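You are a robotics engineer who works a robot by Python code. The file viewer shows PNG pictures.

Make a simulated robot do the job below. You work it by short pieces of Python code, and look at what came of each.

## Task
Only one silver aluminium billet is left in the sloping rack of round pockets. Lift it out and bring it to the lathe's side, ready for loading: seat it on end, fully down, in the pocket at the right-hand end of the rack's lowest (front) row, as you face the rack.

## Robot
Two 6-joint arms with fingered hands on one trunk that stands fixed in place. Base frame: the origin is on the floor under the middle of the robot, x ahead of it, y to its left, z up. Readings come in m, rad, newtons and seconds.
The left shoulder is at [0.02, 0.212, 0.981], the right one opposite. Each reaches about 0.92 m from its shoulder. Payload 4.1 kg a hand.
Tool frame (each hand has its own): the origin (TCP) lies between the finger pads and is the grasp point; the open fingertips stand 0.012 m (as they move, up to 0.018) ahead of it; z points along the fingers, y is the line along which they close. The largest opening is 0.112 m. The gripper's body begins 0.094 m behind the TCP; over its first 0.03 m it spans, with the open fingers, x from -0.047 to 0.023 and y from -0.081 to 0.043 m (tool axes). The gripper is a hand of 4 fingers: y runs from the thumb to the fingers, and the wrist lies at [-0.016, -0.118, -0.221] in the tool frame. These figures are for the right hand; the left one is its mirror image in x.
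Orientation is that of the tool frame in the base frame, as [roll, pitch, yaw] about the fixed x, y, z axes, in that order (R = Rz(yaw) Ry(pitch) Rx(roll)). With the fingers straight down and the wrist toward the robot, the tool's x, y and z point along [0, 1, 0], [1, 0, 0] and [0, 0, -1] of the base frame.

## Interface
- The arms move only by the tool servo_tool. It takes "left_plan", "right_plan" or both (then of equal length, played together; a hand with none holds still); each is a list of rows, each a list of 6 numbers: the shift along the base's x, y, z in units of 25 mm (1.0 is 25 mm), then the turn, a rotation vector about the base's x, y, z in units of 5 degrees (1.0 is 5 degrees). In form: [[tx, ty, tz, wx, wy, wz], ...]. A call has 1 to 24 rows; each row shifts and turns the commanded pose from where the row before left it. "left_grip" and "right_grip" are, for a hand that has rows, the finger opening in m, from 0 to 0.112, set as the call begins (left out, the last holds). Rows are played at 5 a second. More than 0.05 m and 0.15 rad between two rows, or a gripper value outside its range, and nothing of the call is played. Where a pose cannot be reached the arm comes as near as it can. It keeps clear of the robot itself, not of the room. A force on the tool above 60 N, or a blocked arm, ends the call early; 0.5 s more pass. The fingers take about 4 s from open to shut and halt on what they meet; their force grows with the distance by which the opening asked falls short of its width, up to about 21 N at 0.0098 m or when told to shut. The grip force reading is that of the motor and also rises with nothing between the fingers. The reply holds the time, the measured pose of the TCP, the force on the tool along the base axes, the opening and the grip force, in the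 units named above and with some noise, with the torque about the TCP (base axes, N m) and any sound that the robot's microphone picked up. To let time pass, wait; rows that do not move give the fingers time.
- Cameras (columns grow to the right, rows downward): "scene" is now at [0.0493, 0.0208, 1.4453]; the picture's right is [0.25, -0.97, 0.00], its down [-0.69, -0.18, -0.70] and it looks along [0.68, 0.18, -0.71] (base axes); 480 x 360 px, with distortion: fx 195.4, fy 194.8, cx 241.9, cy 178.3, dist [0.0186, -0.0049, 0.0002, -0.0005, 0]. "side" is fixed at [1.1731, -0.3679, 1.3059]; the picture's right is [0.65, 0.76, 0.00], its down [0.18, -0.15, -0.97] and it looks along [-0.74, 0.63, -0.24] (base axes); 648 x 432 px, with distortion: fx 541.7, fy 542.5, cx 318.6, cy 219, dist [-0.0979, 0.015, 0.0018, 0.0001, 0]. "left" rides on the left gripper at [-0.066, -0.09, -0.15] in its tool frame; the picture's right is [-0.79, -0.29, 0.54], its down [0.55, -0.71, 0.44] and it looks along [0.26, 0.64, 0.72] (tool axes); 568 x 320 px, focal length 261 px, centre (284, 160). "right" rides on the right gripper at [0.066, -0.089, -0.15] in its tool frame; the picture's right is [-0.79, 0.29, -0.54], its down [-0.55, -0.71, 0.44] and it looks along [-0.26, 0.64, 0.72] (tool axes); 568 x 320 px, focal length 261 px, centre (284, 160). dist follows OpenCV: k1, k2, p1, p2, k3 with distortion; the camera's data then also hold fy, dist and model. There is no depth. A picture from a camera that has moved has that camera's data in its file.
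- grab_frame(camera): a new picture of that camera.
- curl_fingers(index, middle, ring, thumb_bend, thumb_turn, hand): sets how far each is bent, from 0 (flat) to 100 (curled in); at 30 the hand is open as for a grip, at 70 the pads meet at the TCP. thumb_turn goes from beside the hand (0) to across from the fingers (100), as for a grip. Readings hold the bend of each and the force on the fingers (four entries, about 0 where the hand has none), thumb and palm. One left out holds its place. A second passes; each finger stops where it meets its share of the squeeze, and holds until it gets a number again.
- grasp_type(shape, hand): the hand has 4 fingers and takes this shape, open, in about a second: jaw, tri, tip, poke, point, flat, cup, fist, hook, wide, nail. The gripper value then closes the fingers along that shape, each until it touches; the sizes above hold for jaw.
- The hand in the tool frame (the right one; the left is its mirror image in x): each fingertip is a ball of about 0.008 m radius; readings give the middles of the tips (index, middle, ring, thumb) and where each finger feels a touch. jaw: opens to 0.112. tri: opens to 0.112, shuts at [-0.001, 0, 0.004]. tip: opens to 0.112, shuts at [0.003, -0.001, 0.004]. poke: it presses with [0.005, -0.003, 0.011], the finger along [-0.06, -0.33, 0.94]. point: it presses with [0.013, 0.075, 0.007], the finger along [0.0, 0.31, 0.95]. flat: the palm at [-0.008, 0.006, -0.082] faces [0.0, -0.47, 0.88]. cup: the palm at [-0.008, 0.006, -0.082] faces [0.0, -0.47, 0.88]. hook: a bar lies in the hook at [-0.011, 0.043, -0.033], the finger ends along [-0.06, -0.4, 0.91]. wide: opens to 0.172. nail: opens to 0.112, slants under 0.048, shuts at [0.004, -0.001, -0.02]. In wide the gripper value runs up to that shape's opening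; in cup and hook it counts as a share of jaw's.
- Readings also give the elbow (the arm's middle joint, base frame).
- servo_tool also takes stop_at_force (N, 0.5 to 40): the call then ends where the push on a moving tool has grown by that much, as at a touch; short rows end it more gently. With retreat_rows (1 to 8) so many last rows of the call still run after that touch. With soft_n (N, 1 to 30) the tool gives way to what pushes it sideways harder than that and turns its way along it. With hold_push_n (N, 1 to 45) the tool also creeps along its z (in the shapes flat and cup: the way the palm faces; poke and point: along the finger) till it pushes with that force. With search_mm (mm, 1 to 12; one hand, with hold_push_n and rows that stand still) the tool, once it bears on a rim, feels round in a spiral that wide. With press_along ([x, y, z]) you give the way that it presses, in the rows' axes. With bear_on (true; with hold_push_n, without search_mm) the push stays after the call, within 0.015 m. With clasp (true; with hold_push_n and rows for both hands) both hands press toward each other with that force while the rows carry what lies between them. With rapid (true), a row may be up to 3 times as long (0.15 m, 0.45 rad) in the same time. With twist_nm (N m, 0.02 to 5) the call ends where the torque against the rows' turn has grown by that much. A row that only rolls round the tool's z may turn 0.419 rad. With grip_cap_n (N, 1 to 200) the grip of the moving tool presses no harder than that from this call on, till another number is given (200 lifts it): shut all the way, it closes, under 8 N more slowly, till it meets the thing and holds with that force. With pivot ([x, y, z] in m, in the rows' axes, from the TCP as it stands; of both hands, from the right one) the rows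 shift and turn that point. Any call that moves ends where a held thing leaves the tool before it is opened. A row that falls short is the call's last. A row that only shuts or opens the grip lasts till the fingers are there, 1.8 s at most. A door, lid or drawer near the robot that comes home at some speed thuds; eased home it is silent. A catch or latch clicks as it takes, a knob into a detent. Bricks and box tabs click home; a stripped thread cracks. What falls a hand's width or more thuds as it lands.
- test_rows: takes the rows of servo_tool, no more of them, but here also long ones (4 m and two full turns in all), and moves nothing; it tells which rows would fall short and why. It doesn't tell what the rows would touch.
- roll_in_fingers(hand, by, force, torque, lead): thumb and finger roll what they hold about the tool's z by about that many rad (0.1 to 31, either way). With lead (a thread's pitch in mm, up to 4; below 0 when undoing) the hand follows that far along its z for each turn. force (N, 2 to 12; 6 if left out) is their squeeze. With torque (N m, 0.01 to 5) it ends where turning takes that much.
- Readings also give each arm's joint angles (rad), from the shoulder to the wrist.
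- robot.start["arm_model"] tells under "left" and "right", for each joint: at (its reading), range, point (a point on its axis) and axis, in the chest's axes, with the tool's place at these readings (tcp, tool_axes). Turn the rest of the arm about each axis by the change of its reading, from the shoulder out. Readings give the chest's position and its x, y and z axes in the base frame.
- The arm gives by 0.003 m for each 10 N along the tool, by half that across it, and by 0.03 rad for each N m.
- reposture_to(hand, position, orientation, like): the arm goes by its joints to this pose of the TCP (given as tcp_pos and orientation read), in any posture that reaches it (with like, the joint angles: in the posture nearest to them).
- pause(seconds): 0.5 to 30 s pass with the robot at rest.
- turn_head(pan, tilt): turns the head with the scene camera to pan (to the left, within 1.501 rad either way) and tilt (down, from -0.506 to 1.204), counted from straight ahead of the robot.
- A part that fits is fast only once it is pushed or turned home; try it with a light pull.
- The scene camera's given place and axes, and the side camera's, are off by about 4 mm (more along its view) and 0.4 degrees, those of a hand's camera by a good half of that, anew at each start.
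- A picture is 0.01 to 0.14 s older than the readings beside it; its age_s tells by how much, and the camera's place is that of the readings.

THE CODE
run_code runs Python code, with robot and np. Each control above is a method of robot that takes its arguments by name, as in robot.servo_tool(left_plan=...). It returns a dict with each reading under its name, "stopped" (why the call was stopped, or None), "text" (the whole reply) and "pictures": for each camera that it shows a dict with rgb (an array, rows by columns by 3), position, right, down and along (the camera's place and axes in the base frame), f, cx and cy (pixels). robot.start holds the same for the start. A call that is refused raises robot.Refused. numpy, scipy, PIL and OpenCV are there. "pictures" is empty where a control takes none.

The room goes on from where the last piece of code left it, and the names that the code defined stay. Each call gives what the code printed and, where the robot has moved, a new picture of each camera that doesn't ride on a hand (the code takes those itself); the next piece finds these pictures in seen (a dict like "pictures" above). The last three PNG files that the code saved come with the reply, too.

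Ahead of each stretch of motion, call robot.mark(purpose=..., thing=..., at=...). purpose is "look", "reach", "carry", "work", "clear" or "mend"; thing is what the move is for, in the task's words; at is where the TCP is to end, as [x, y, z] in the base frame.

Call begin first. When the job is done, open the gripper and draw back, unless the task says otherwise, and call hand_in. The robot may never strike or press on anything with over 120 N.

Request:
begin()

```text
The code runs in /workdir/runs/start0.
t: 0.0
left_tcp_pos: [0.3424, 0.1932, 1.2613]
left_orientation: [-3.14, -0.001, 1.745]
left_ft_force: [-0.1, -0.1, -0.5]
left_ft_torque: [0.0, 0.03, -0.01]
left_finger_gap: 0.112
left_grasp_force: 0.0
left_shape: jaw
left_bend: [30.0, 30.0, 30.0, 30.0, 97.0]
left_finger forces: [0.1, 0.0, 0.1, 0.1, 0.0, 0.0]
left_fingertips: [[-0.0118, 0.0632, 0.0041], [0.0114, 0.0641, 0.0033], [0.0342, 0.0647, -0.0005], [-0.0004, -0.064, 0.0014]]
left_joint angles: [-0.925, -0.098, 0.0, 1.637, -0.771, 1.536, 0.983]
left_elbow: [0.0188, 0.3404, 1.333]
right_tcp_pos: [0.4456, -0.1285, 1.1876]
right_orientation: [-3.14, 0.0, 1.748]
right_ft_force: [-0.4, 0.8, -0.7]
right_ft_torque: [-0.01, -0.01, -0.01]
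right_finger_gap: 0.1116
right_grasp_force: 0.1
right_shape: jaw
right_bend: [30.0, 30.0, 30.0, 30.0, 97.0]
right_finger forces: [0.1, 0.0, 0.0, 0.0, 0.0, 0.1]
right_fingertips: [[0.0121, 0.063, 0.0038], [-0.0104, 0.0639, 0.0041], [-0.0333, 0.0634, 0.0003], [-0.0011, -0.0639, 0.0021]]
right_joint angles: [-0.686, 0.098, 0.0, 1.663, -0.625, 1.058, 0.62]
right_elbow: [0.076, -0.294, 1.3408]
chest position: [-0.0009, -0.0003, 0.9812]
chest axes: [[1.0, 0.0, 0.0], [0.0, 1.0, 0.0], [0.0, 0.0, 1.0]]
head pan, tilt: [0.258, 0.791]
at 0 s; pictures: scene, side
```

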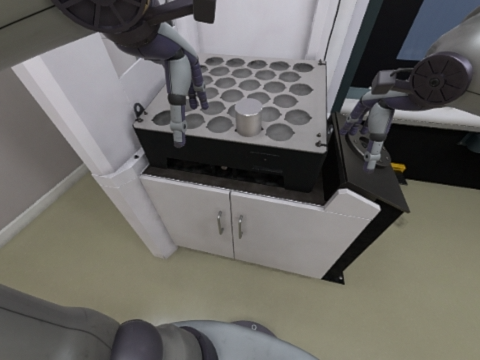

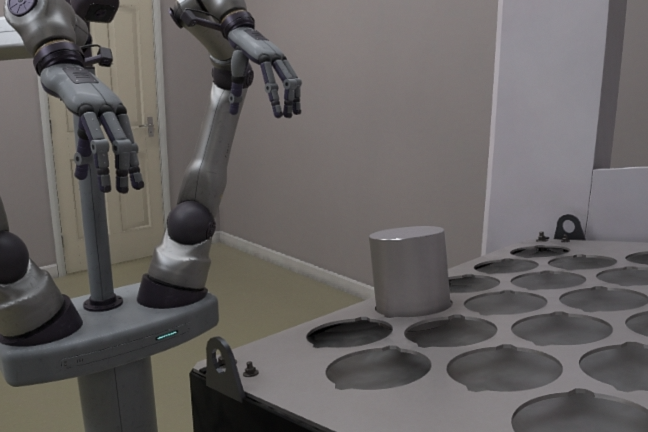

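```python
from PIL import Image
import cv2, json
print(robot.start.keys())
P=robot.start['pictures']
for k,v in P.items():
    print(k,{a:b for a,b in v.items() if a!='rgb'})
def save(img,name,box=None,s=3):
    if box: img=img[box[1]:box[3],box[0]:box[2]]
    Image.fromarray(cv2.resize(img,None,fx=s,fy=s,interpolation=cv2.INTER_CUBIC)).save(name)
save(P['scene']['rgb'],'a.png',(120,40,360,200),6)
save(P['side']['rgb'],'b.png',(180,190,648,432),3)
r=robot.grab_frame(camera='right'); print(r.keys())
R0=r['pictures']['right']
l=robot.grab_frame(camera='left'); L0=l['pictures']['left']
save(np.vstack([L0['rgb'],R0['rgb']]),'c.png',None,2)
print(robot.start['arm_model'])
```

```text
dict_keys(['stopped', 'text', 't', 'left_tcp_pos', 'left_orientation', 'left_ft_force', 'left_ft_torque', 'left_finger_gap', 'left_grasp_force', 'left_shape', 'left_bend', 'left_finger forces', 'left_fingertips', 'left_joint angles', 'left_elbow', 'right_tcp_pos', 'right_orientation', 'right_ft_force', 'right_ft_torque', 'right_finger_gap', 'right_grasp_force', 'right_shape', 'right_bend', 'right_finger forces', 'right_fingertips', 'right_joint angles', 'right_elbow', 'chest position', 'chest axes', 'head pan, tilt', 'pictures', 'arm_model'])
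scene {'position': array([0.0493, 0.0208, 1.4453]), 'right': array([ 0.2546, -0.967 ,  0.    ]), 'down': array([-0.6877, -0.1811, -0.703 ]), 'along': array([ 0.6799,  0.179 , -0.7111]), 'f': 195.4, 'cx': 241.9, 'cy': 178.3, 'fy': 194.8, 'dist': array([ 0.0186, -0.0049,  0.0002, -0.0005,  0.    ]), 'model': 'radial', 'age_s': 0.115}
right {'position': array([ 0.3461, -0.0789,  1.3358]), 'right': array([ 0.4209, -0.7299,  0.5387]), 'down': array([-0.6018, -0.669 , -0.4363]), 'along': array([ 0.6788, -0.1405, -0.7208]), 'f': 261.1, 'cx': 284.0, 'cy': 160.0, 'age_s': 0.114}
left {'position': array([0.266 , 0.113 , 1.4103]), 'right': array([-0.1448, -0.8298, -0.539 ]), 'down': array([-0.7965,  0.4209, -0.434 ]), 'along': array([ 0.587 ,  0.3665, -0.7219]), 'f': 261.1, 'cx': 284.0, 'cy': 160.0, 'age_s': 0.125}
side {'position': array([ 1.1731, -0.3679,  1.3059]), 'right': array([0.6469, 0.7626, 0.    ]), 'down': array([ 0.1824, -0.1547, -0.971 ]), 'along': array([-0.7404,  0.6281, -0.2392]), 'f': 541.7, 'cx': 318.6, 'cy': 219.0, 'fy': 542.5, 'dist': array([-0.0979,  0.015 ,  0.0018,  0.0001,  0.    ]), 'model': 'radial', 'age_s': 0.12}
dict_keys(['stopped', 'text', 'taken', 'pictures'])
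{'left': {'at': [-0.92468, -0.09861, 0.0, 1.6366, -0.77161, 1.53606, 0.9821], 'range': [[-2.25147, 2.25147], [-1.46608, 2.05949], [0.0, 0.0], [0.03491, 2.56563], [-2.86234, 2.86234], [-2.00713, 2.00713], [-3.00197, 3.00197]], 'point': [[0.02, 0.1566, -0.1514], [0.02, 0.2119, 0.0], [0.0134, 0.2583, 0.1014], [0.0197, 0.3405, 0.3512], [0.0731, 0.2875, 0.4123], [0.2229, 0.1879, 0.5018], [0.2643, 0.1953, 0.4458]], 'axis': [[0.0, 0.3429, 0.9394], [0.7984, 0.5656, -0.2065], [0.0, 0.0, 0.0], [0.7984, 0.5656, -0.2065], [-0.6018, 0.7384, -0.3044], [0.5585, 0.6615, 0.5005], [-0.5915, -0.1054, 0.7994]], 'slides': [False, False, False, False, False, False, False], 'tcp': [0.3419, 0.1925, 0.2802], 'tool_axes': [[-0.1735, 0.9848, 0.0014], [0.9849, 0.1735, -0.0012], [-0.0015, 0.0012, -1.0]]}, 'right': {'at': [-0.68661, 0.09861, 0.0, 1.6626, -0.62553, 1.05837, 0.61889], 'range': [[-2.25147, 2.25147], [-1.46608, 2.05949], [0.0, 0.0], [0.03491, 2.56563], [-2.86234, 2.86234], [-2.00713, 2.00713], [-3.00197, 3.00197]], 'point': [[0.02, -0.1566, -0.1514], [0.02, -0.2119, 0.0], [0.0285, -0.2435, 0.1068], [0.0763, -0.2944, 0.3604], [0.1498, -0.2441, 0.3986], [0.3324, -0.1651, 0.4273], [0.3738, -0.1577, 0.3714]], 'axis': [[0.0, 0.3429, -0.9394], [-0.634, 0.7265, 0.2652], [0.0, 0.0, 0.0], [-0.634, 0.7265, 0.2652], [0.7594, 0.6497, 0.0357], [-0.5996, 0.7201, -0.3492], [0.5924, 0.1061, -0.7986]], 'slides': [False, False, False, False, False, False, False], 'tcp': [0.4458, -0.1281, 0.2059], 'tool_axes': [[-0.1763, 0.9843, 0.0], [0.9844, 0.1763, 0.0], [0.0, 0.0, -1.0]]}}
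at 0 s; pictures: a.png, b.png, c.png
```

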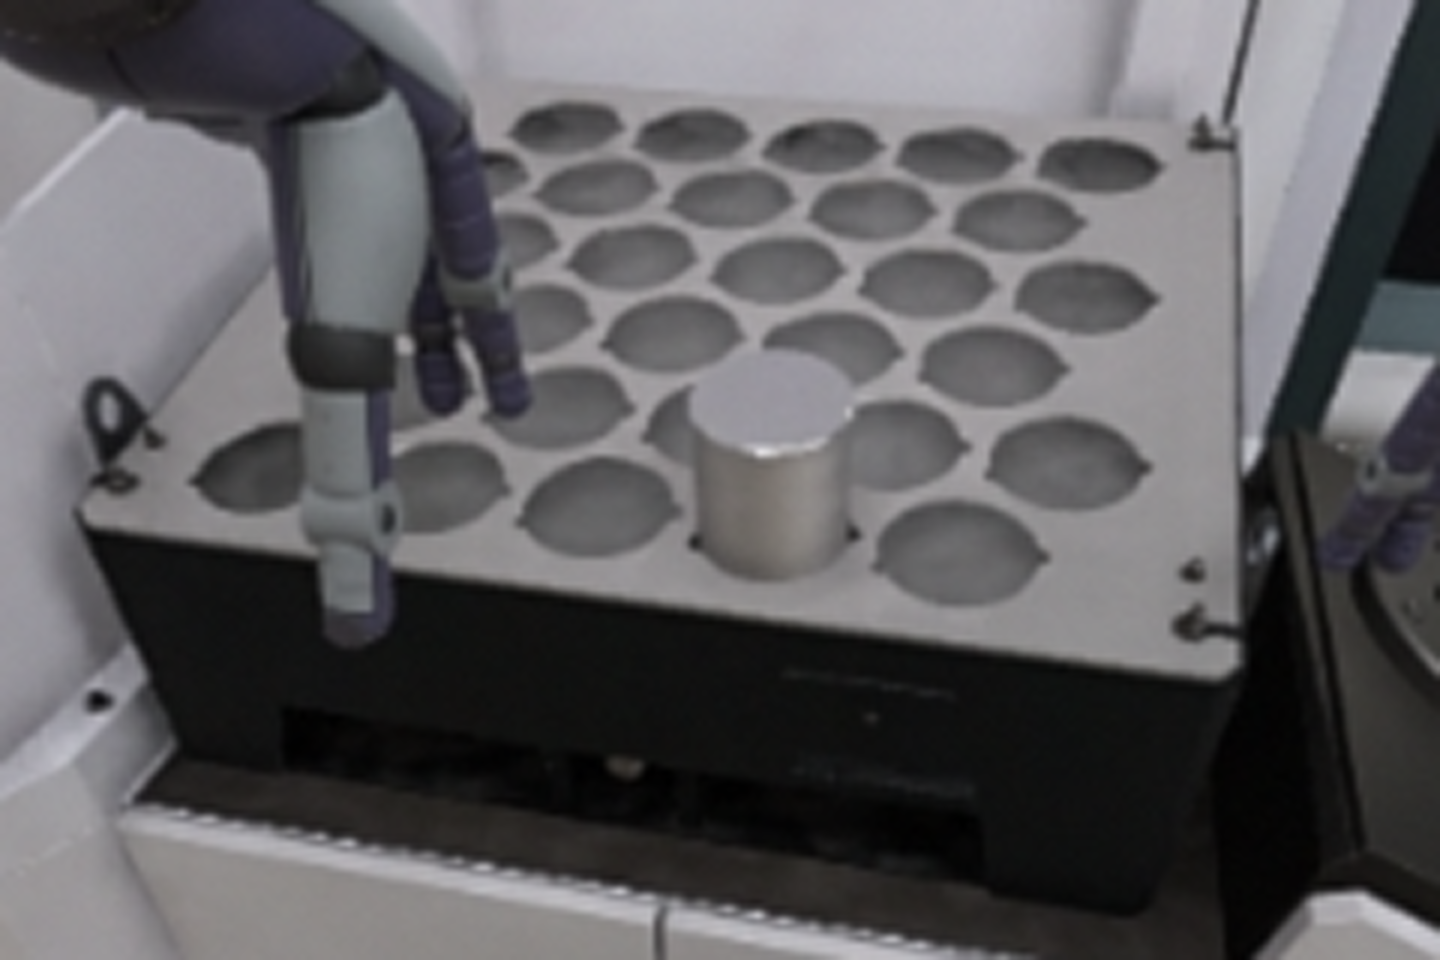

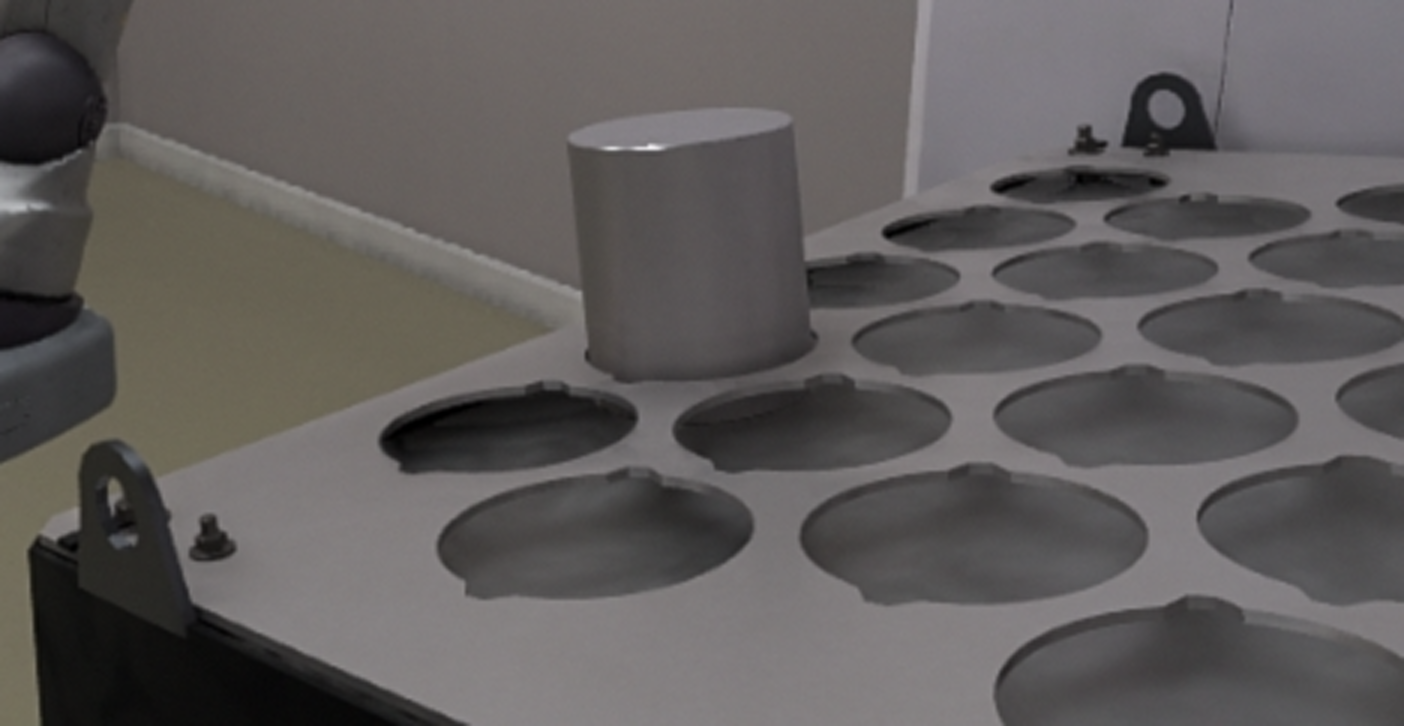

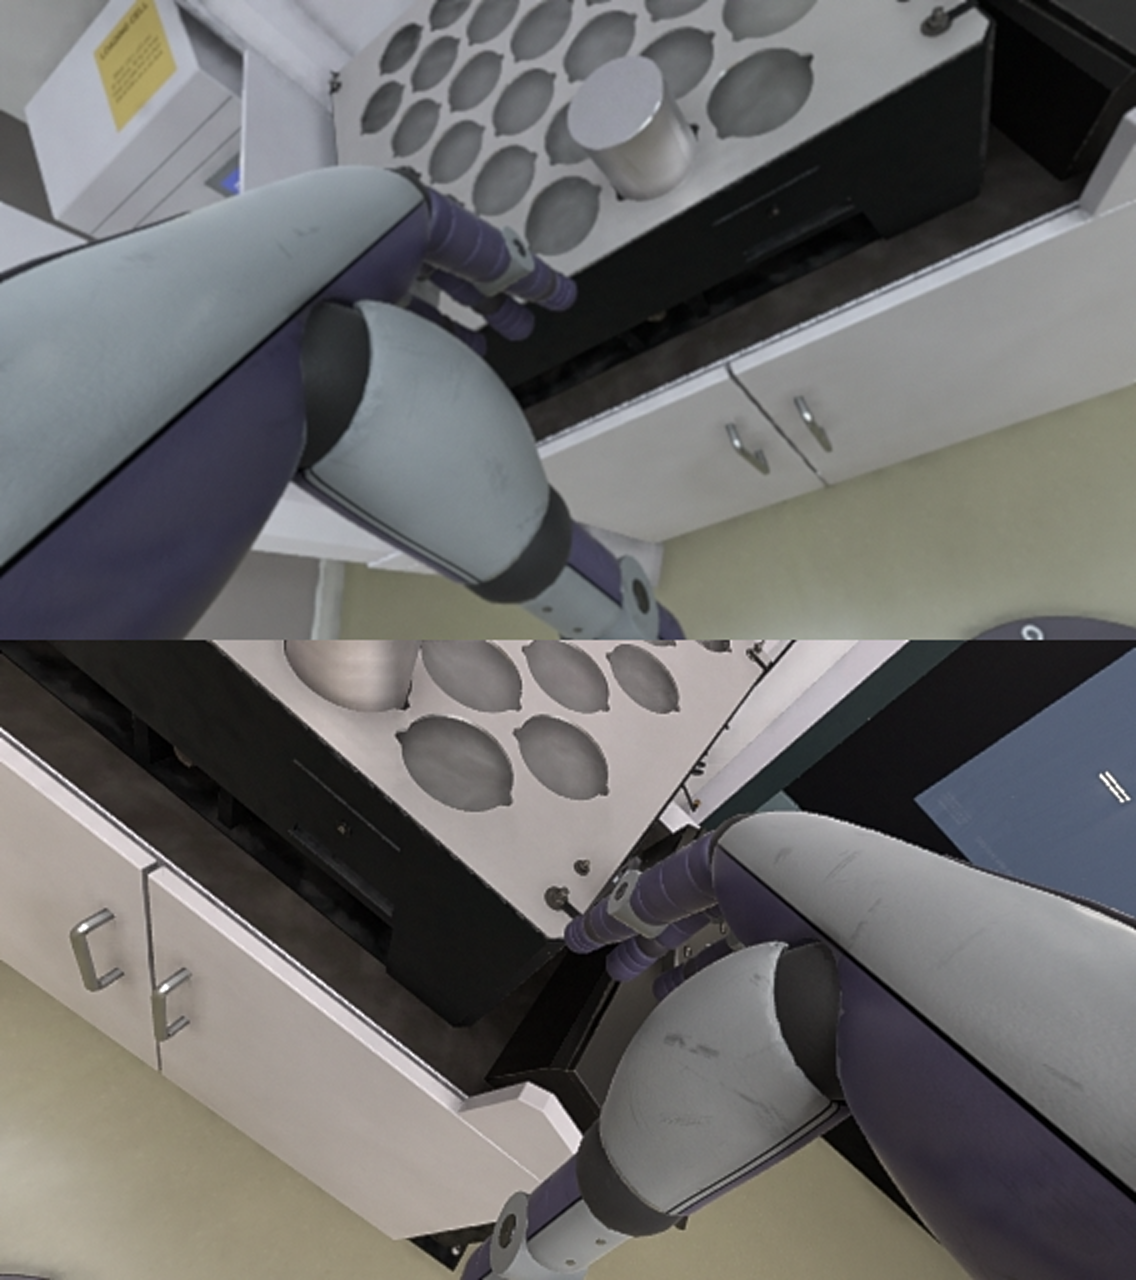

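```python
def grab(c,n=8):
    fr=[robot.grab_frame(camera=c)['pictures'][c] for i in range(n)]
    d=dict(fr[0]); d['img']=np.mean([f['rgb'].astype(float) for f in fr],0)
    for k in ['position','right','down','along']: d[k]=np.mean([f[k] for f in fr],0)
    d['rgb']=d['img'].round().astype(np.uint8); return d
C={c:grab(c) for c in ['scene','side','left','right']}
def KD(c):
    K=np.array([[c['f'],0,c['cx']],[0,c.get('fy',c['f']),c['cy']],[0,0,1.]]); return K,np.array(c.get('dist',np.zeros(5)),float)
def Rc(c):
    M=np.array([c['right'],c['down'],c['along']]); u,s,vt=np.linalg.svd(M); return u@vt
def proj(c,X):
    X=np.atleast_2d(X); K,D=KD(c); q=(X-c['position'])@Rc(c).T
    x=q[:,0]/q[:,2]; y=q[:,1]/q[:,2]; r2=x*x+y*y; k=1+D[0]*r2+D[1]*r2**2+D[4]*r2**3
    xd=x*k+2*D[2]*x*y+D[3]*(r2+2*x*x); yd=y*k+D[2]*(r2+2*y*y)+2*D[3]*x*y
    return np.c_[K[0,0]*xd+K[0,2],K[1,1]*yd+K[1,2]]
def ray(c,uv):
    K,D=KD(c); p=cv2.undistortPoints(np.array(uv,float).reshape(-1,1,2),K,D).reshape(-1,2)
    d=np.c_[p,np.ones(len(p))]@Rc(c); return d/np.linalg.norm(d,axis=1)[:,None]
def tri(obs):
    A=np.zeros((3,3));b=np.zeros(3)
    for c,uv in obs:
        d=ray(c,uv)[0];M=np.eye(3)-np.outer(d,d);A+=M;b+=M@c['position']
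    X=np.linalg.solve(A,b); return X,[np.round(proj(c,X)[0]-uv,1) for c,uv in obs]
sc=lambda x,y:(120+(x+.5)/6-.5,40+(y+.5)/6-.5)
sd=lambda x,y:(180+(x+.5)/3-.5,190+(y+.5)/3-.5)
lf=lambda x,y:(x/2-.25,y/2-.25)
rt=lambda x,y:(x/2-.25,(y-640)/2-.25)
print('top',tri([(C['scene'],sc(772,400)),(C['side'],sd(680,128)),(C['left'],lf(615,104))]))
print('target',tri([(C['scene'],sc(960,552)),(C['side'],sd(508,428)),(C['left'],lf(760,93)),(C['right'],rt(457,762))]))
print('row2 r',tri([(C['scene'],sc(1068,463)),(C['side'],sd(595,535)),(C['right'],rt(563,757))]))
print('row2 r2',tri([(C['scene'],sc(893,445)),(C['side'],sd(812,425))]))
print('row1 3',tri([(C['scene'],sc(600,507)),(C['side'],sd(858,282)),(C['left'],lf(563,215))]))
print('row1 5',tri([(C['scene'],sc(270,468)),(C['side'],sd(1080,184))]))
print('row3 r',tri([(C['scene'],sc(992,367)),(C['side'],sd(973,536))]))
save(C['left']['rgb'],'a.png',(0,0,130,110),8)
save(C['left']['rgb'],'b.png',(150,0,510,160),4)
save(C['right']['rgb'],'c.png',(100,0,400,170),5)
```

```text
top (array([0.71880688, 0.17224831, 1.11854604]), [array([0.2, 1.5]), array([ 0.8, -1.7]), array([-1. , -1.4])])
target (array([0.73921702, 0.04863217, 1.01911372]), [array([-0.2,  1.6]), array([ 0.2, -1.4]), array([-0.5, -0.2]), array([ 2. , -1.3])])
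row2 r (array([ 0.84390851, -0.01066266,  1.03695242]), [array([-0.4,  1.5]), array([ 0.7, -1.4]), array([ 2.1, -1.4])])
row2 r2 (array([0.84336904, 0.11005903, 1.03922982]), [array([0.3, 0.6]), array([ 1.7, -1.9])])
row1 3 (array([0.73512279, 0.29553192, 1.0200344 ]), [array([0.5, 1.2]), array([ 0.7, -1.4]), array([-1. , -0.6])])
row1 5 (array([0.72507522, 0.544722  , 1.02054813]), [array([0.5, 1. ]), array([ 1.2, -2.1])])
row3 r (array([0.94615538, 0.05271203, 1.05762511]), [array([0.4, 0.8]), array([ 2.8, -3.3])])
at 0 s; pictures: a.png, b.png, c.png
```

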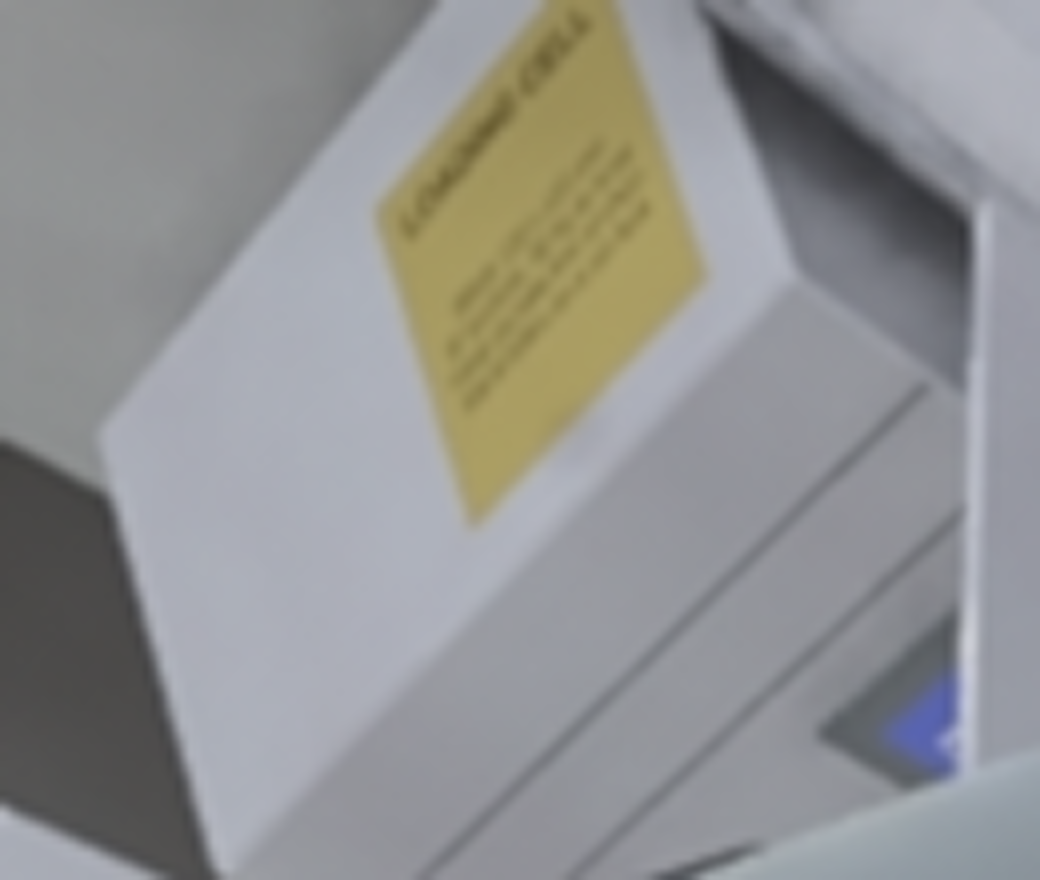

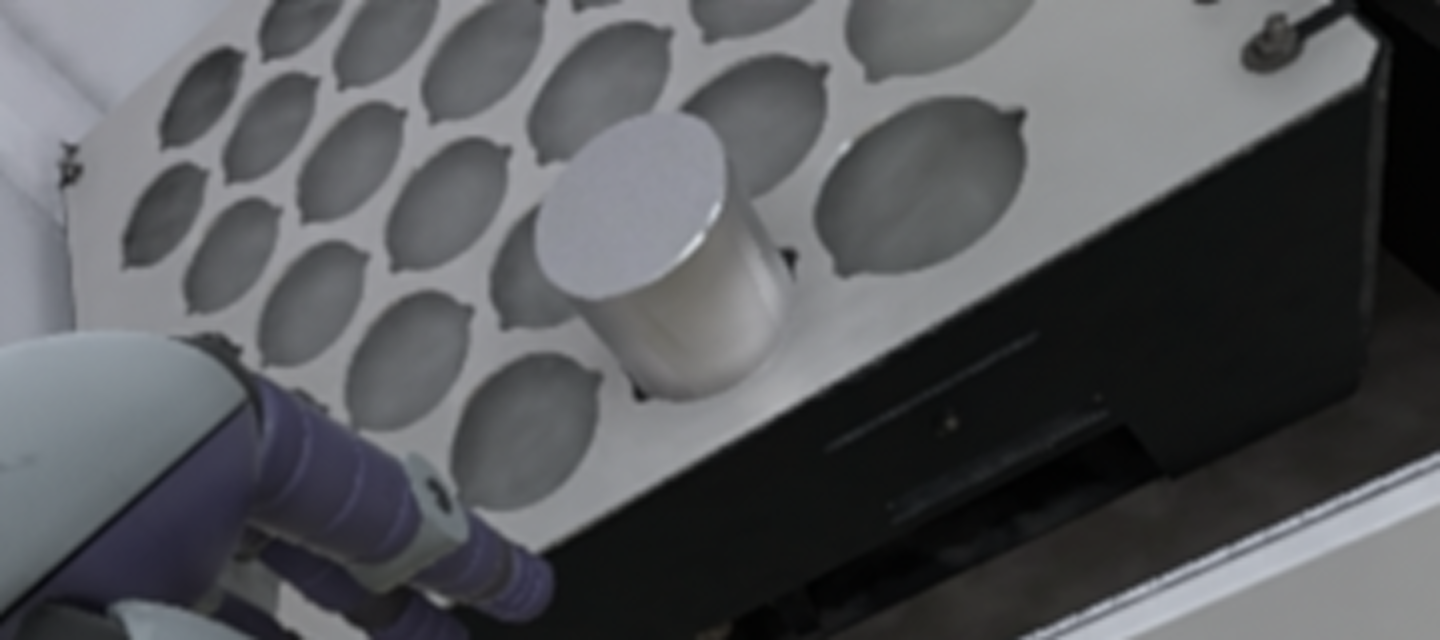

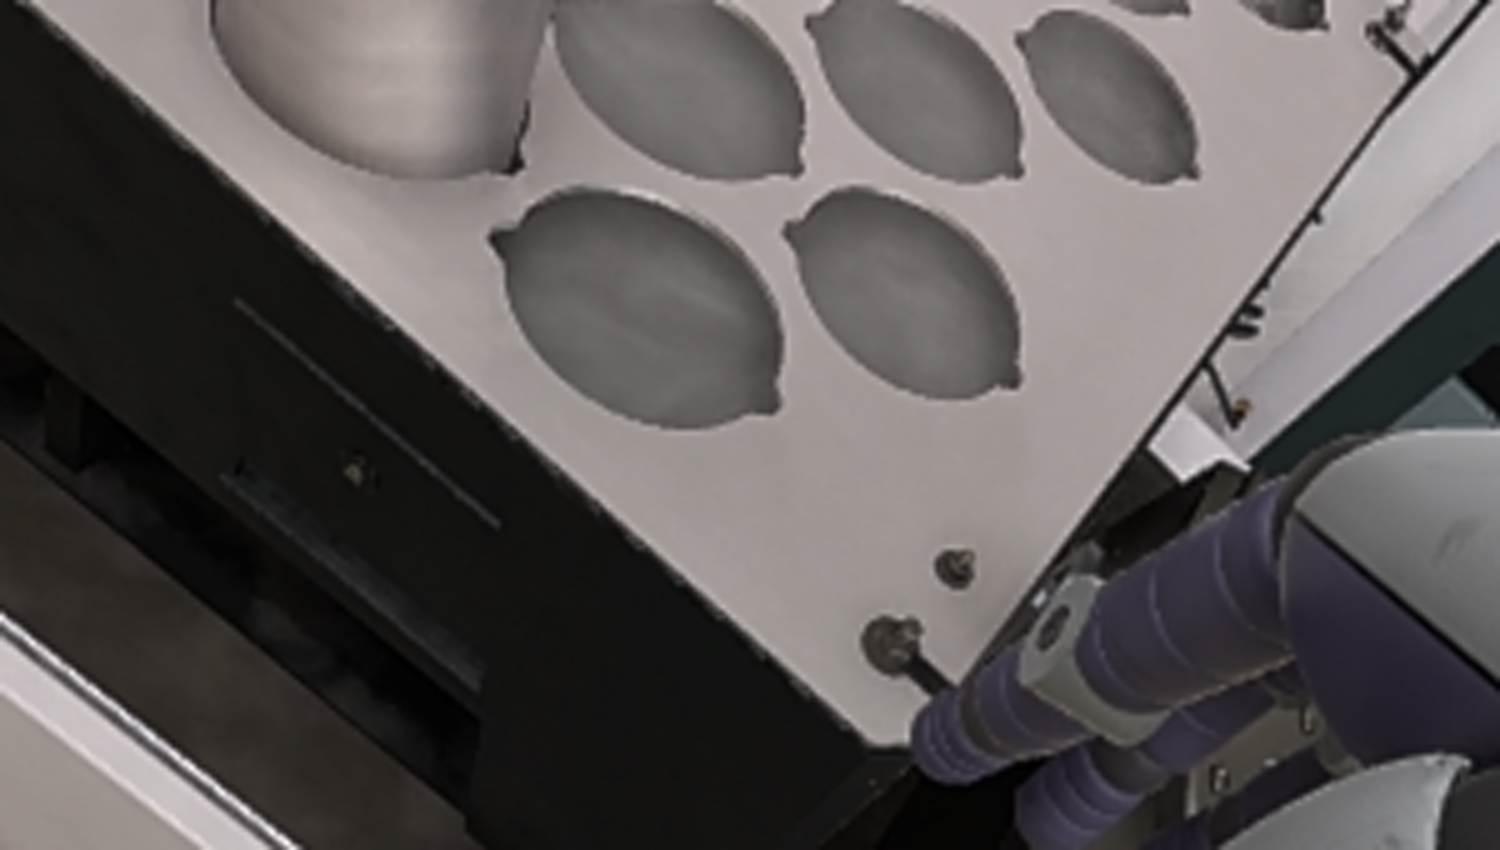

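```python
from scipy.spatial.transform import Rotation as Rot
from scipy.optimize import least_squares
from scipy.ndimage import map_coordinates, gaussian_filter
# rack params: origin(3) at target pocket, rotvec(3), pitch y, pitch x, radius
p0=np.r_[0.7392,0.0486,1.019, Rot.from_euler('ZY',[0.025,-0.18]).as_rotvec(),0.124,0.106,0.051]
names=['scene','side','left','right']
def camadj(c,d):
    c=dict(c); Rm=Rot.from_rotvec(d[3:]).as_matrix()
    c['position']=c['position']+d[:3]
    for k in ['right','down','along']: c[k]=Rm@c[k]
    return c
def hole(p,i,j,th,r=None,h=0):
    R=Rot.from_rotvec(p[3:6]).as_matrix(); r=p[8] if r is None else r
    th=np.asarray(th)
    return p[:3]+np.c_[i*p[7]+r*np.cos(th),(j-0.5*(np.asarray(i)%2))*p[6]+r*np.sin(th),h+0*th]@R.T
def overlay(c,pts,name,box,s):
    img=cv2.resize(c['rgb'][box[1]:box[3],box[0]:box[2]],None,fx=s,fy=s,interpolation=cv2.INTER_CUBIC)
    for X in pts:
        uv=(proj(c,X)-box[:2]+.5)*s-.5
        for u in uv:
            if np.all(np.abs(u)<1e4): cv2.circle(img,(int(round(u[0])),int(round(u[1]))),1,(255,0,0),-1)
    Image.fromarray(img).save(name)
use={'scene':[(0,0),(0,2),(1,0),(1,1),(2,0),(2,2),(3,0),(3,1),(3,2),(3,3),(4,0),(4,1),(4,2),(4,3),(1,3),(0,3),(0,4)],
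     'side':[(0,0),(1,0),(1,1),(1,2),(1,3),(1,4),(2,0),(2,1),(2,2),(0,3),(0,4)],
     'left':[(0,0),(0,2),(1,3),(2,1),(2,2),(2,3),(3,3),(3,4),(3,2),(1,0)],
     'right':[(0,0),(1,0),(1,1),(2,0),(3,0)]}
ths=np.radians([a for a in range(0,360,6) if abs((a%180)-90)>17])
def edges(p,cams,w):
    out=[]
    for n in names:
        c=cams[n]; g=gaussian_filter(c['img'].mean(2),0.5); H,W=g.shape
        for i,j in use[n]:
            uv=proj(c,hole(p,i,j,ths)); t=proj(c,hole(p,i,j,ths+.01))-uv
            nn=np.c_[t[:,1],-t[:,0]]; nn/=np.linalg.norm(nn,axis=1)[:,None]
            o=proj(c,hole(p,i,j,ths,p[8]*1.05))-uv; nn*=np.sign((nn*o).sum(1))[:,None]
            ss=np.arange(-w,w+.01,.1)
            for k in range(len(ths)):
                if not(3<uv[k,0]<W-4 and 3<uv[k,1]<H-4): continue
                q=uv[k]+ss[:,None]*nn[k]; v=map_coordinates(g,[q[:,1],q[:,0]],order=3,prefilter=False)
                d=np.gradient(v)*10; m=d.argmax()
                if d[m]>4 and 0<m<len(ss)-1: out.append((names.index(n),i,j,ths[k],*q[m],*nn[k]))
    return np.array(out)
x=np.r_[p0,np.zeros(24)]
def cams_of(x): return {n:camadj(C[n],x[9+6*k:15+6*k]) for k,n in enumerate(names)}
sig=np.concatenate([np.r_[[s*.004]*3,[s*.007]*3] for s in (1,1,.6,.6)])
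# init by centres
cen=[('scene',0,0,sc(960,552)),('side',0,0,sd(508,428)),('left',0,0,lf(760,93)),('right',0,0,rt(457,762)),('scene',1,0,sc(1068,463)),('side',1,0,sd(595,532)),('right',1,0,rt(563,757)),('scene',0,2,sc(600,507)),('left',0,2,lf(563,215)),('side',0,4,sd(1080,184)),('scene',2,0,sc(992,367)),('side',2,0,sd(973,533)),('scene',4,0,sc(1018,220)),('scene',4,3,sc(597,188)),('side',1,1,sd(812,423)),('left',1,3,lf(503,180)),('left',2,2,lf(524,102)),('right',2,0,rt(566,671)),('right',3,0,rt(644,678))]
def f0(x):
    cs=cams_of(x); return np.r_[np.concatenate([proj(cs[n],hole(x,i,j,[0.],0))[0]-uv for n,i,j,uv in cen]),x[9:]/sig,(x[8]-.051)*1000]
x=least_squares(f0,x).x; print(np.round(f0(x),1))
for w in (3,2,1.5):
    E=edges(x,cams_of(x),w)
    def f1(x):
        cs=cams_of(x); r=[]
        for k,n in enumerate(names):
            e=E[E[:,0]==k]; r.append(((proj(cs[n],hole(x,e[:,1],e[:,2],e[:,3]))-e[:,4:6])*e[:,6:8]).sum(1)/0.6)
        return np.r_[np.concatenate(r),x[9:]/sig]
    s=least_squares(f1,x,loss='soft_l1',x_scale=0.01); x=s.x; print(len(E),np.median(abs(s.fun))*.6,np.round(x[:9],4))
print(np.round(x[9:].reshape(4,6),4)); CA=cams_of(x)
RR=Rot.from_rotvec(x[3:6]).as_matrix(); print(RR, Rot.from_rotvec(x[3:6]).as_euler('ZYX',degrees=True))
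tt=np.radians(np.arange(0,360,6))
pts=[hole(x,i,j,tt) for i in range(4) for j in range(5)]+[hole(x,0,1,tt,0.05,0.1)]
overlay(CA['side'],pts,'a.png',(280,200,648,432),4)
overlay(CA['left'],pts,'b.png',(230,0,450,140),6)
overlay(CA['scene'],pts,'c.png',(190,70,330,160),9)
```

```text
[-0.1  0.1  0.  -0.   0.1 -0.3 -0.  -0.2 -0.4  0.  -0.   0.4 -0.1 -0.5
  0.2  0.2 -0.4  0.4  0.  -0.1 -0.  -0.1 -0.  -0.2 -0.1  0.3  0.4  0.
 -0.1 -0.1  0.4  0.3 -0.1 -0.1  0.6  0.9 -0.  -0.5 -0.1  0.1 -0.6 -0.1
  0.9 -0.  -0.1 -0.1  0.1  0.4 -0.   0.2 -0.2  0.2 -0.1 -0.   0.2  0.3
  0.3 -0.2  0.4 -0.1 -0.5 -0.3  0. ]
2026 0.1734993665847492 [ 0.7389  0.0494  1.019   0.0036 -0.1737  0.0294  0.1234  0.1033  0.0522]
1995 0.17274575816131946 [ 0.7388  0.0496  1.019   0.0038 -0.1733  0.0291  0.1233  0.1034  0.0522]
1976 0.18045531624408273 [ 0.7388  0.0495  1.0189  0.0038 -0.1734  0.029   0.1234  0.1034  0.0522]
[[ 0.0033 -0.0017 -0.0048 -0.      0.0057  0.0003]
 [ 0.0013 -0.0003  0.0009  0.0019 -0.0008  0.0004]
 [-0.0003  0.0003 -0.0007 -0.0021  0.0024 -0.0001]
 [-0.0012  0.0004  0.0018  0.0025 -0.0018 -0.0005]]
[[ 0.98458687 -0.02920364 -0.17244082]
 [ 0.02854865  0.99957269 -0.00627776]
 [ 0.17255047  0.00125805  0.98499987]] [ 1.66085775 -9.93614216  0.07317865]
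at 0 s; pictures: a.png, b.png, c.png
```

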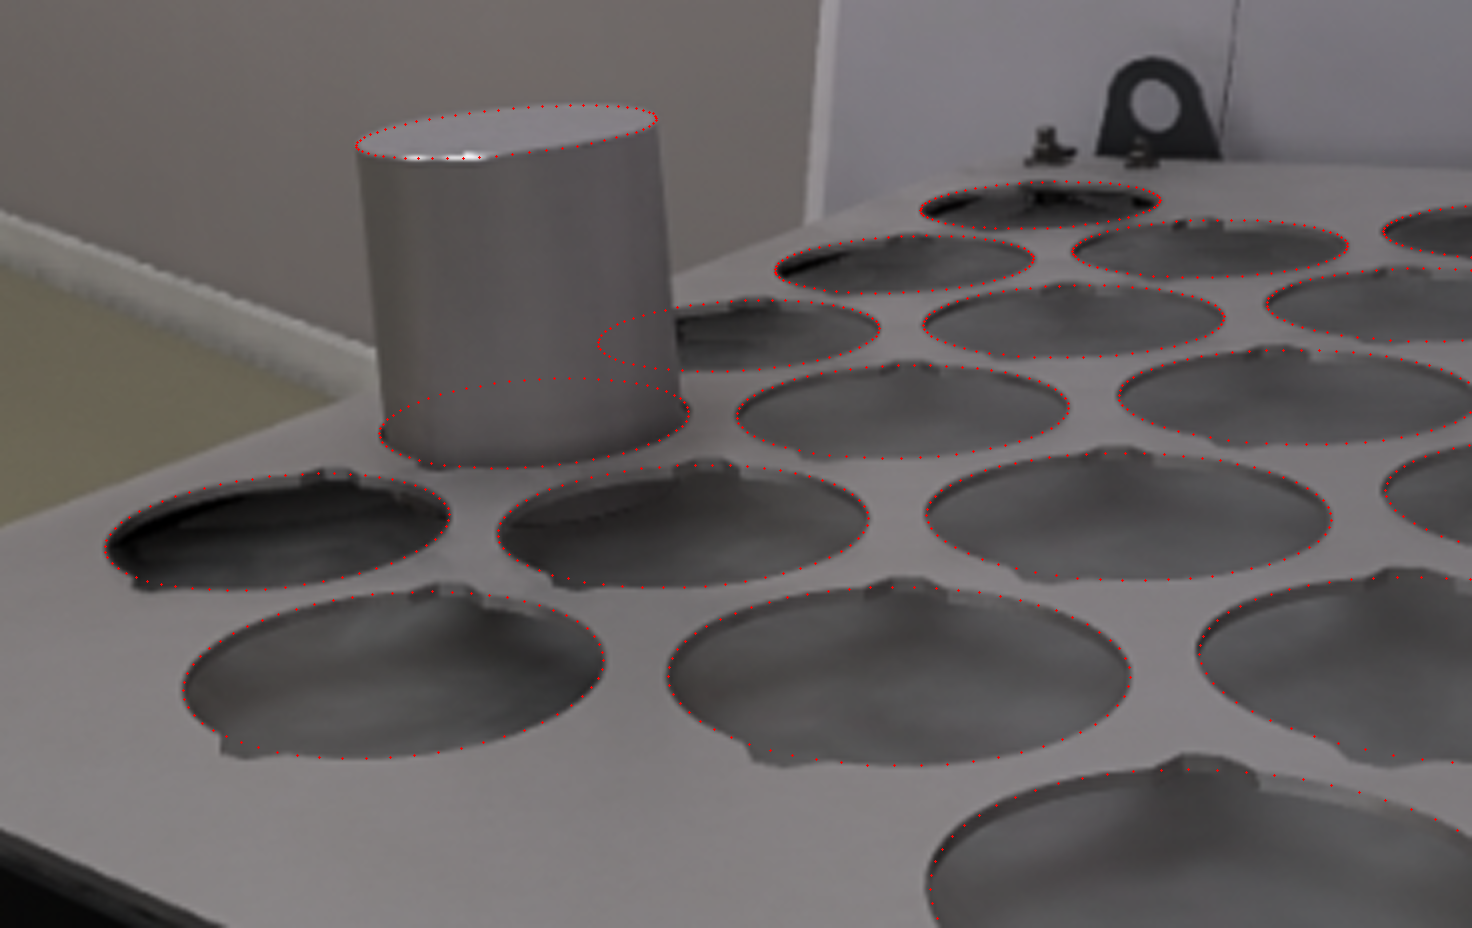

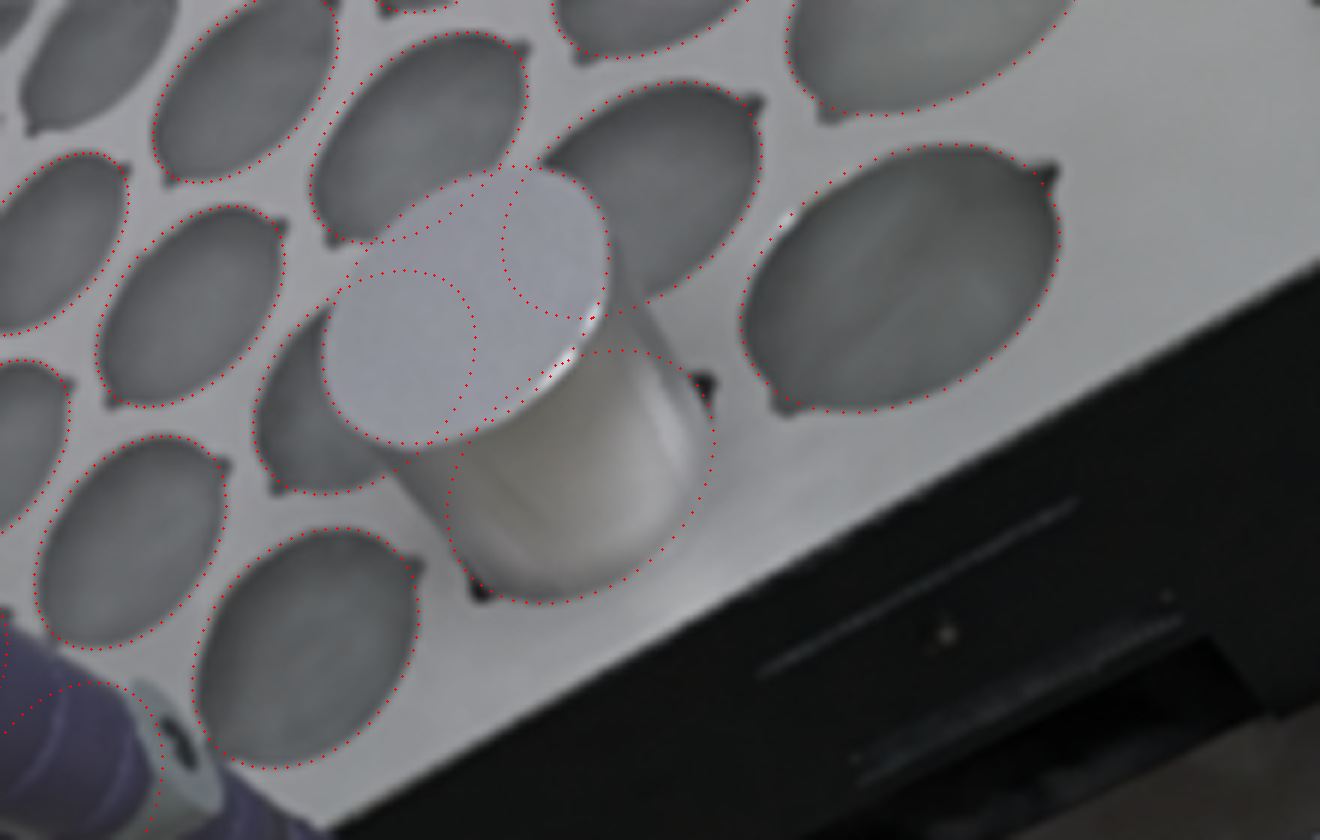

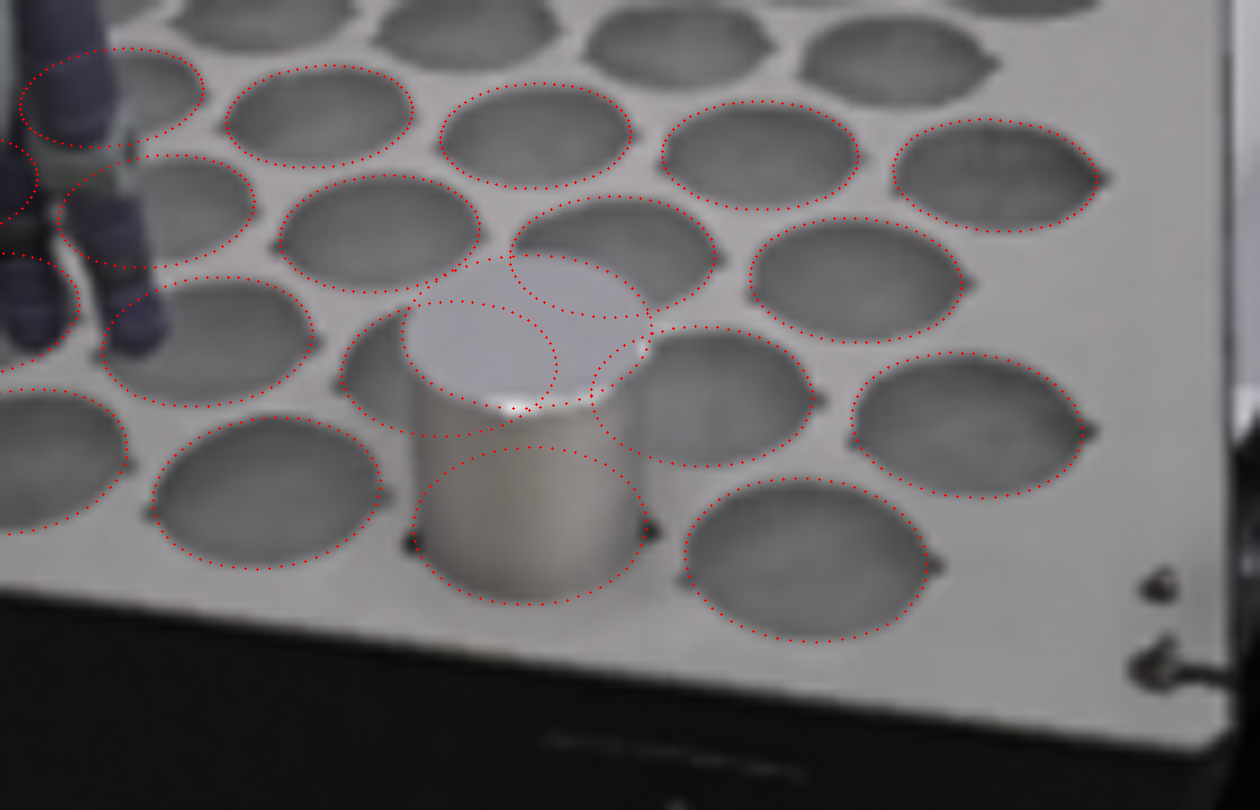

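```python
S=robot.start
def pose(r,h='left'): return np.array(r[h+'_tcp_pos']),Rot.from_euler('xyz',r[h+'_orientation']).as_matrix()
def tips(r,h='left'):
    p,R=pose(r,h); return p+np.array(r[h+'_fingertips'])@R.T
def ball(c,X,r=.008):
    return [Xi+r*(np.outer(np.cos(tt),c['right'])+np.outer(np.sin(tt),c['down'])) for Xi in X]
p,R=pose(S)
ring=lambda p,R,z,r=.05,x0=0.004:p+np.c_[x0+r*np.cos(tt),r*np.sin(tt),z+0*tt]@R.T
overlay(CA['side'],ball(CA['side'],np.r_[tips(S),tips(S,'right')])+[ring(p,R,-.03)],'a.png',(20,0,330,210),5)
overlay(CA['scene'],ball(CA['scene'],np.r_[tips(S),tips(S,'right')])+[ring(*pose(S,'right'),-.03,x0=-.004)],'b.png',(320,30,480,190),7)
overlay(CA['left'],ball(CA['left'],tips(S))+[ring(p,R,-.03)],'c.png',(0,0,568,320),2)
ex,ey,N=RR.T
Rg=np.c_[ey,ex,-N]
src=hole(x,0,1,[0.],0)[0]; dst=x[:3].copy()
print(src,dst,np.linalg.det(Rg))
def row(p0,R0,p1,R1): return list(np.r_[(p1-p0)/.025,np.degrees(Rot.from_matrix(R1@R0.T).as_rotvec())/5])
for h in ['left','right']:
    p,R=pose(S,h)
    W=[(p,R),(src+N*.16,Rg),(src+N*.065,Rg),(src+N*.14,Rg),(dst+N*.14,Rg),(dst+N*.065,Rg),(dst+N*.18,Rg)]
    print(robot.test_rows(**{h+'_plan':[row(*a,*b) for a,b in zip(W,W[1:])]})['text'])
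```

```text
[0.7351676  0.17278636 1.01900773] [0.73876987 0.04948891 1.01885255] 0.9999999999999999
left hand would fall short: row 4, 6 (row 4: the arm is stretched; short by 0.027 m and 0.0 rad; no clear posture reaches the last pose from here; it does with the tool turned by [0.384, -0.367, 0.07] rad about the base axes)
left fingertips at the last pose, as now bent (base frame): [[0.77, 0.037, 1.203], [0.771, 0.061, 1.203], [0.769, 0.083, 1.207], [0.645, 0.046, 1.183]]
right hand would fall short: row 1, 2, 3, 4, 5, 6 (row 1: the arm is stretched; short by 0.126 m and 0.07 rad; no clear posture reaches the last pose from here; it does with the tool turned by [0.384, -0.367, 0.07] rad about the base axes)
right fingertips at the last pose, as now bent (base frame): [[0.77, 0.063, 1.202], [0.772, 0.04, 1.202], [0.772, 0.017, 1.206], [0.645, 0.047, 1.182]]
at 0 s; pictures: scene, side, a.png, b.png, c.png
```

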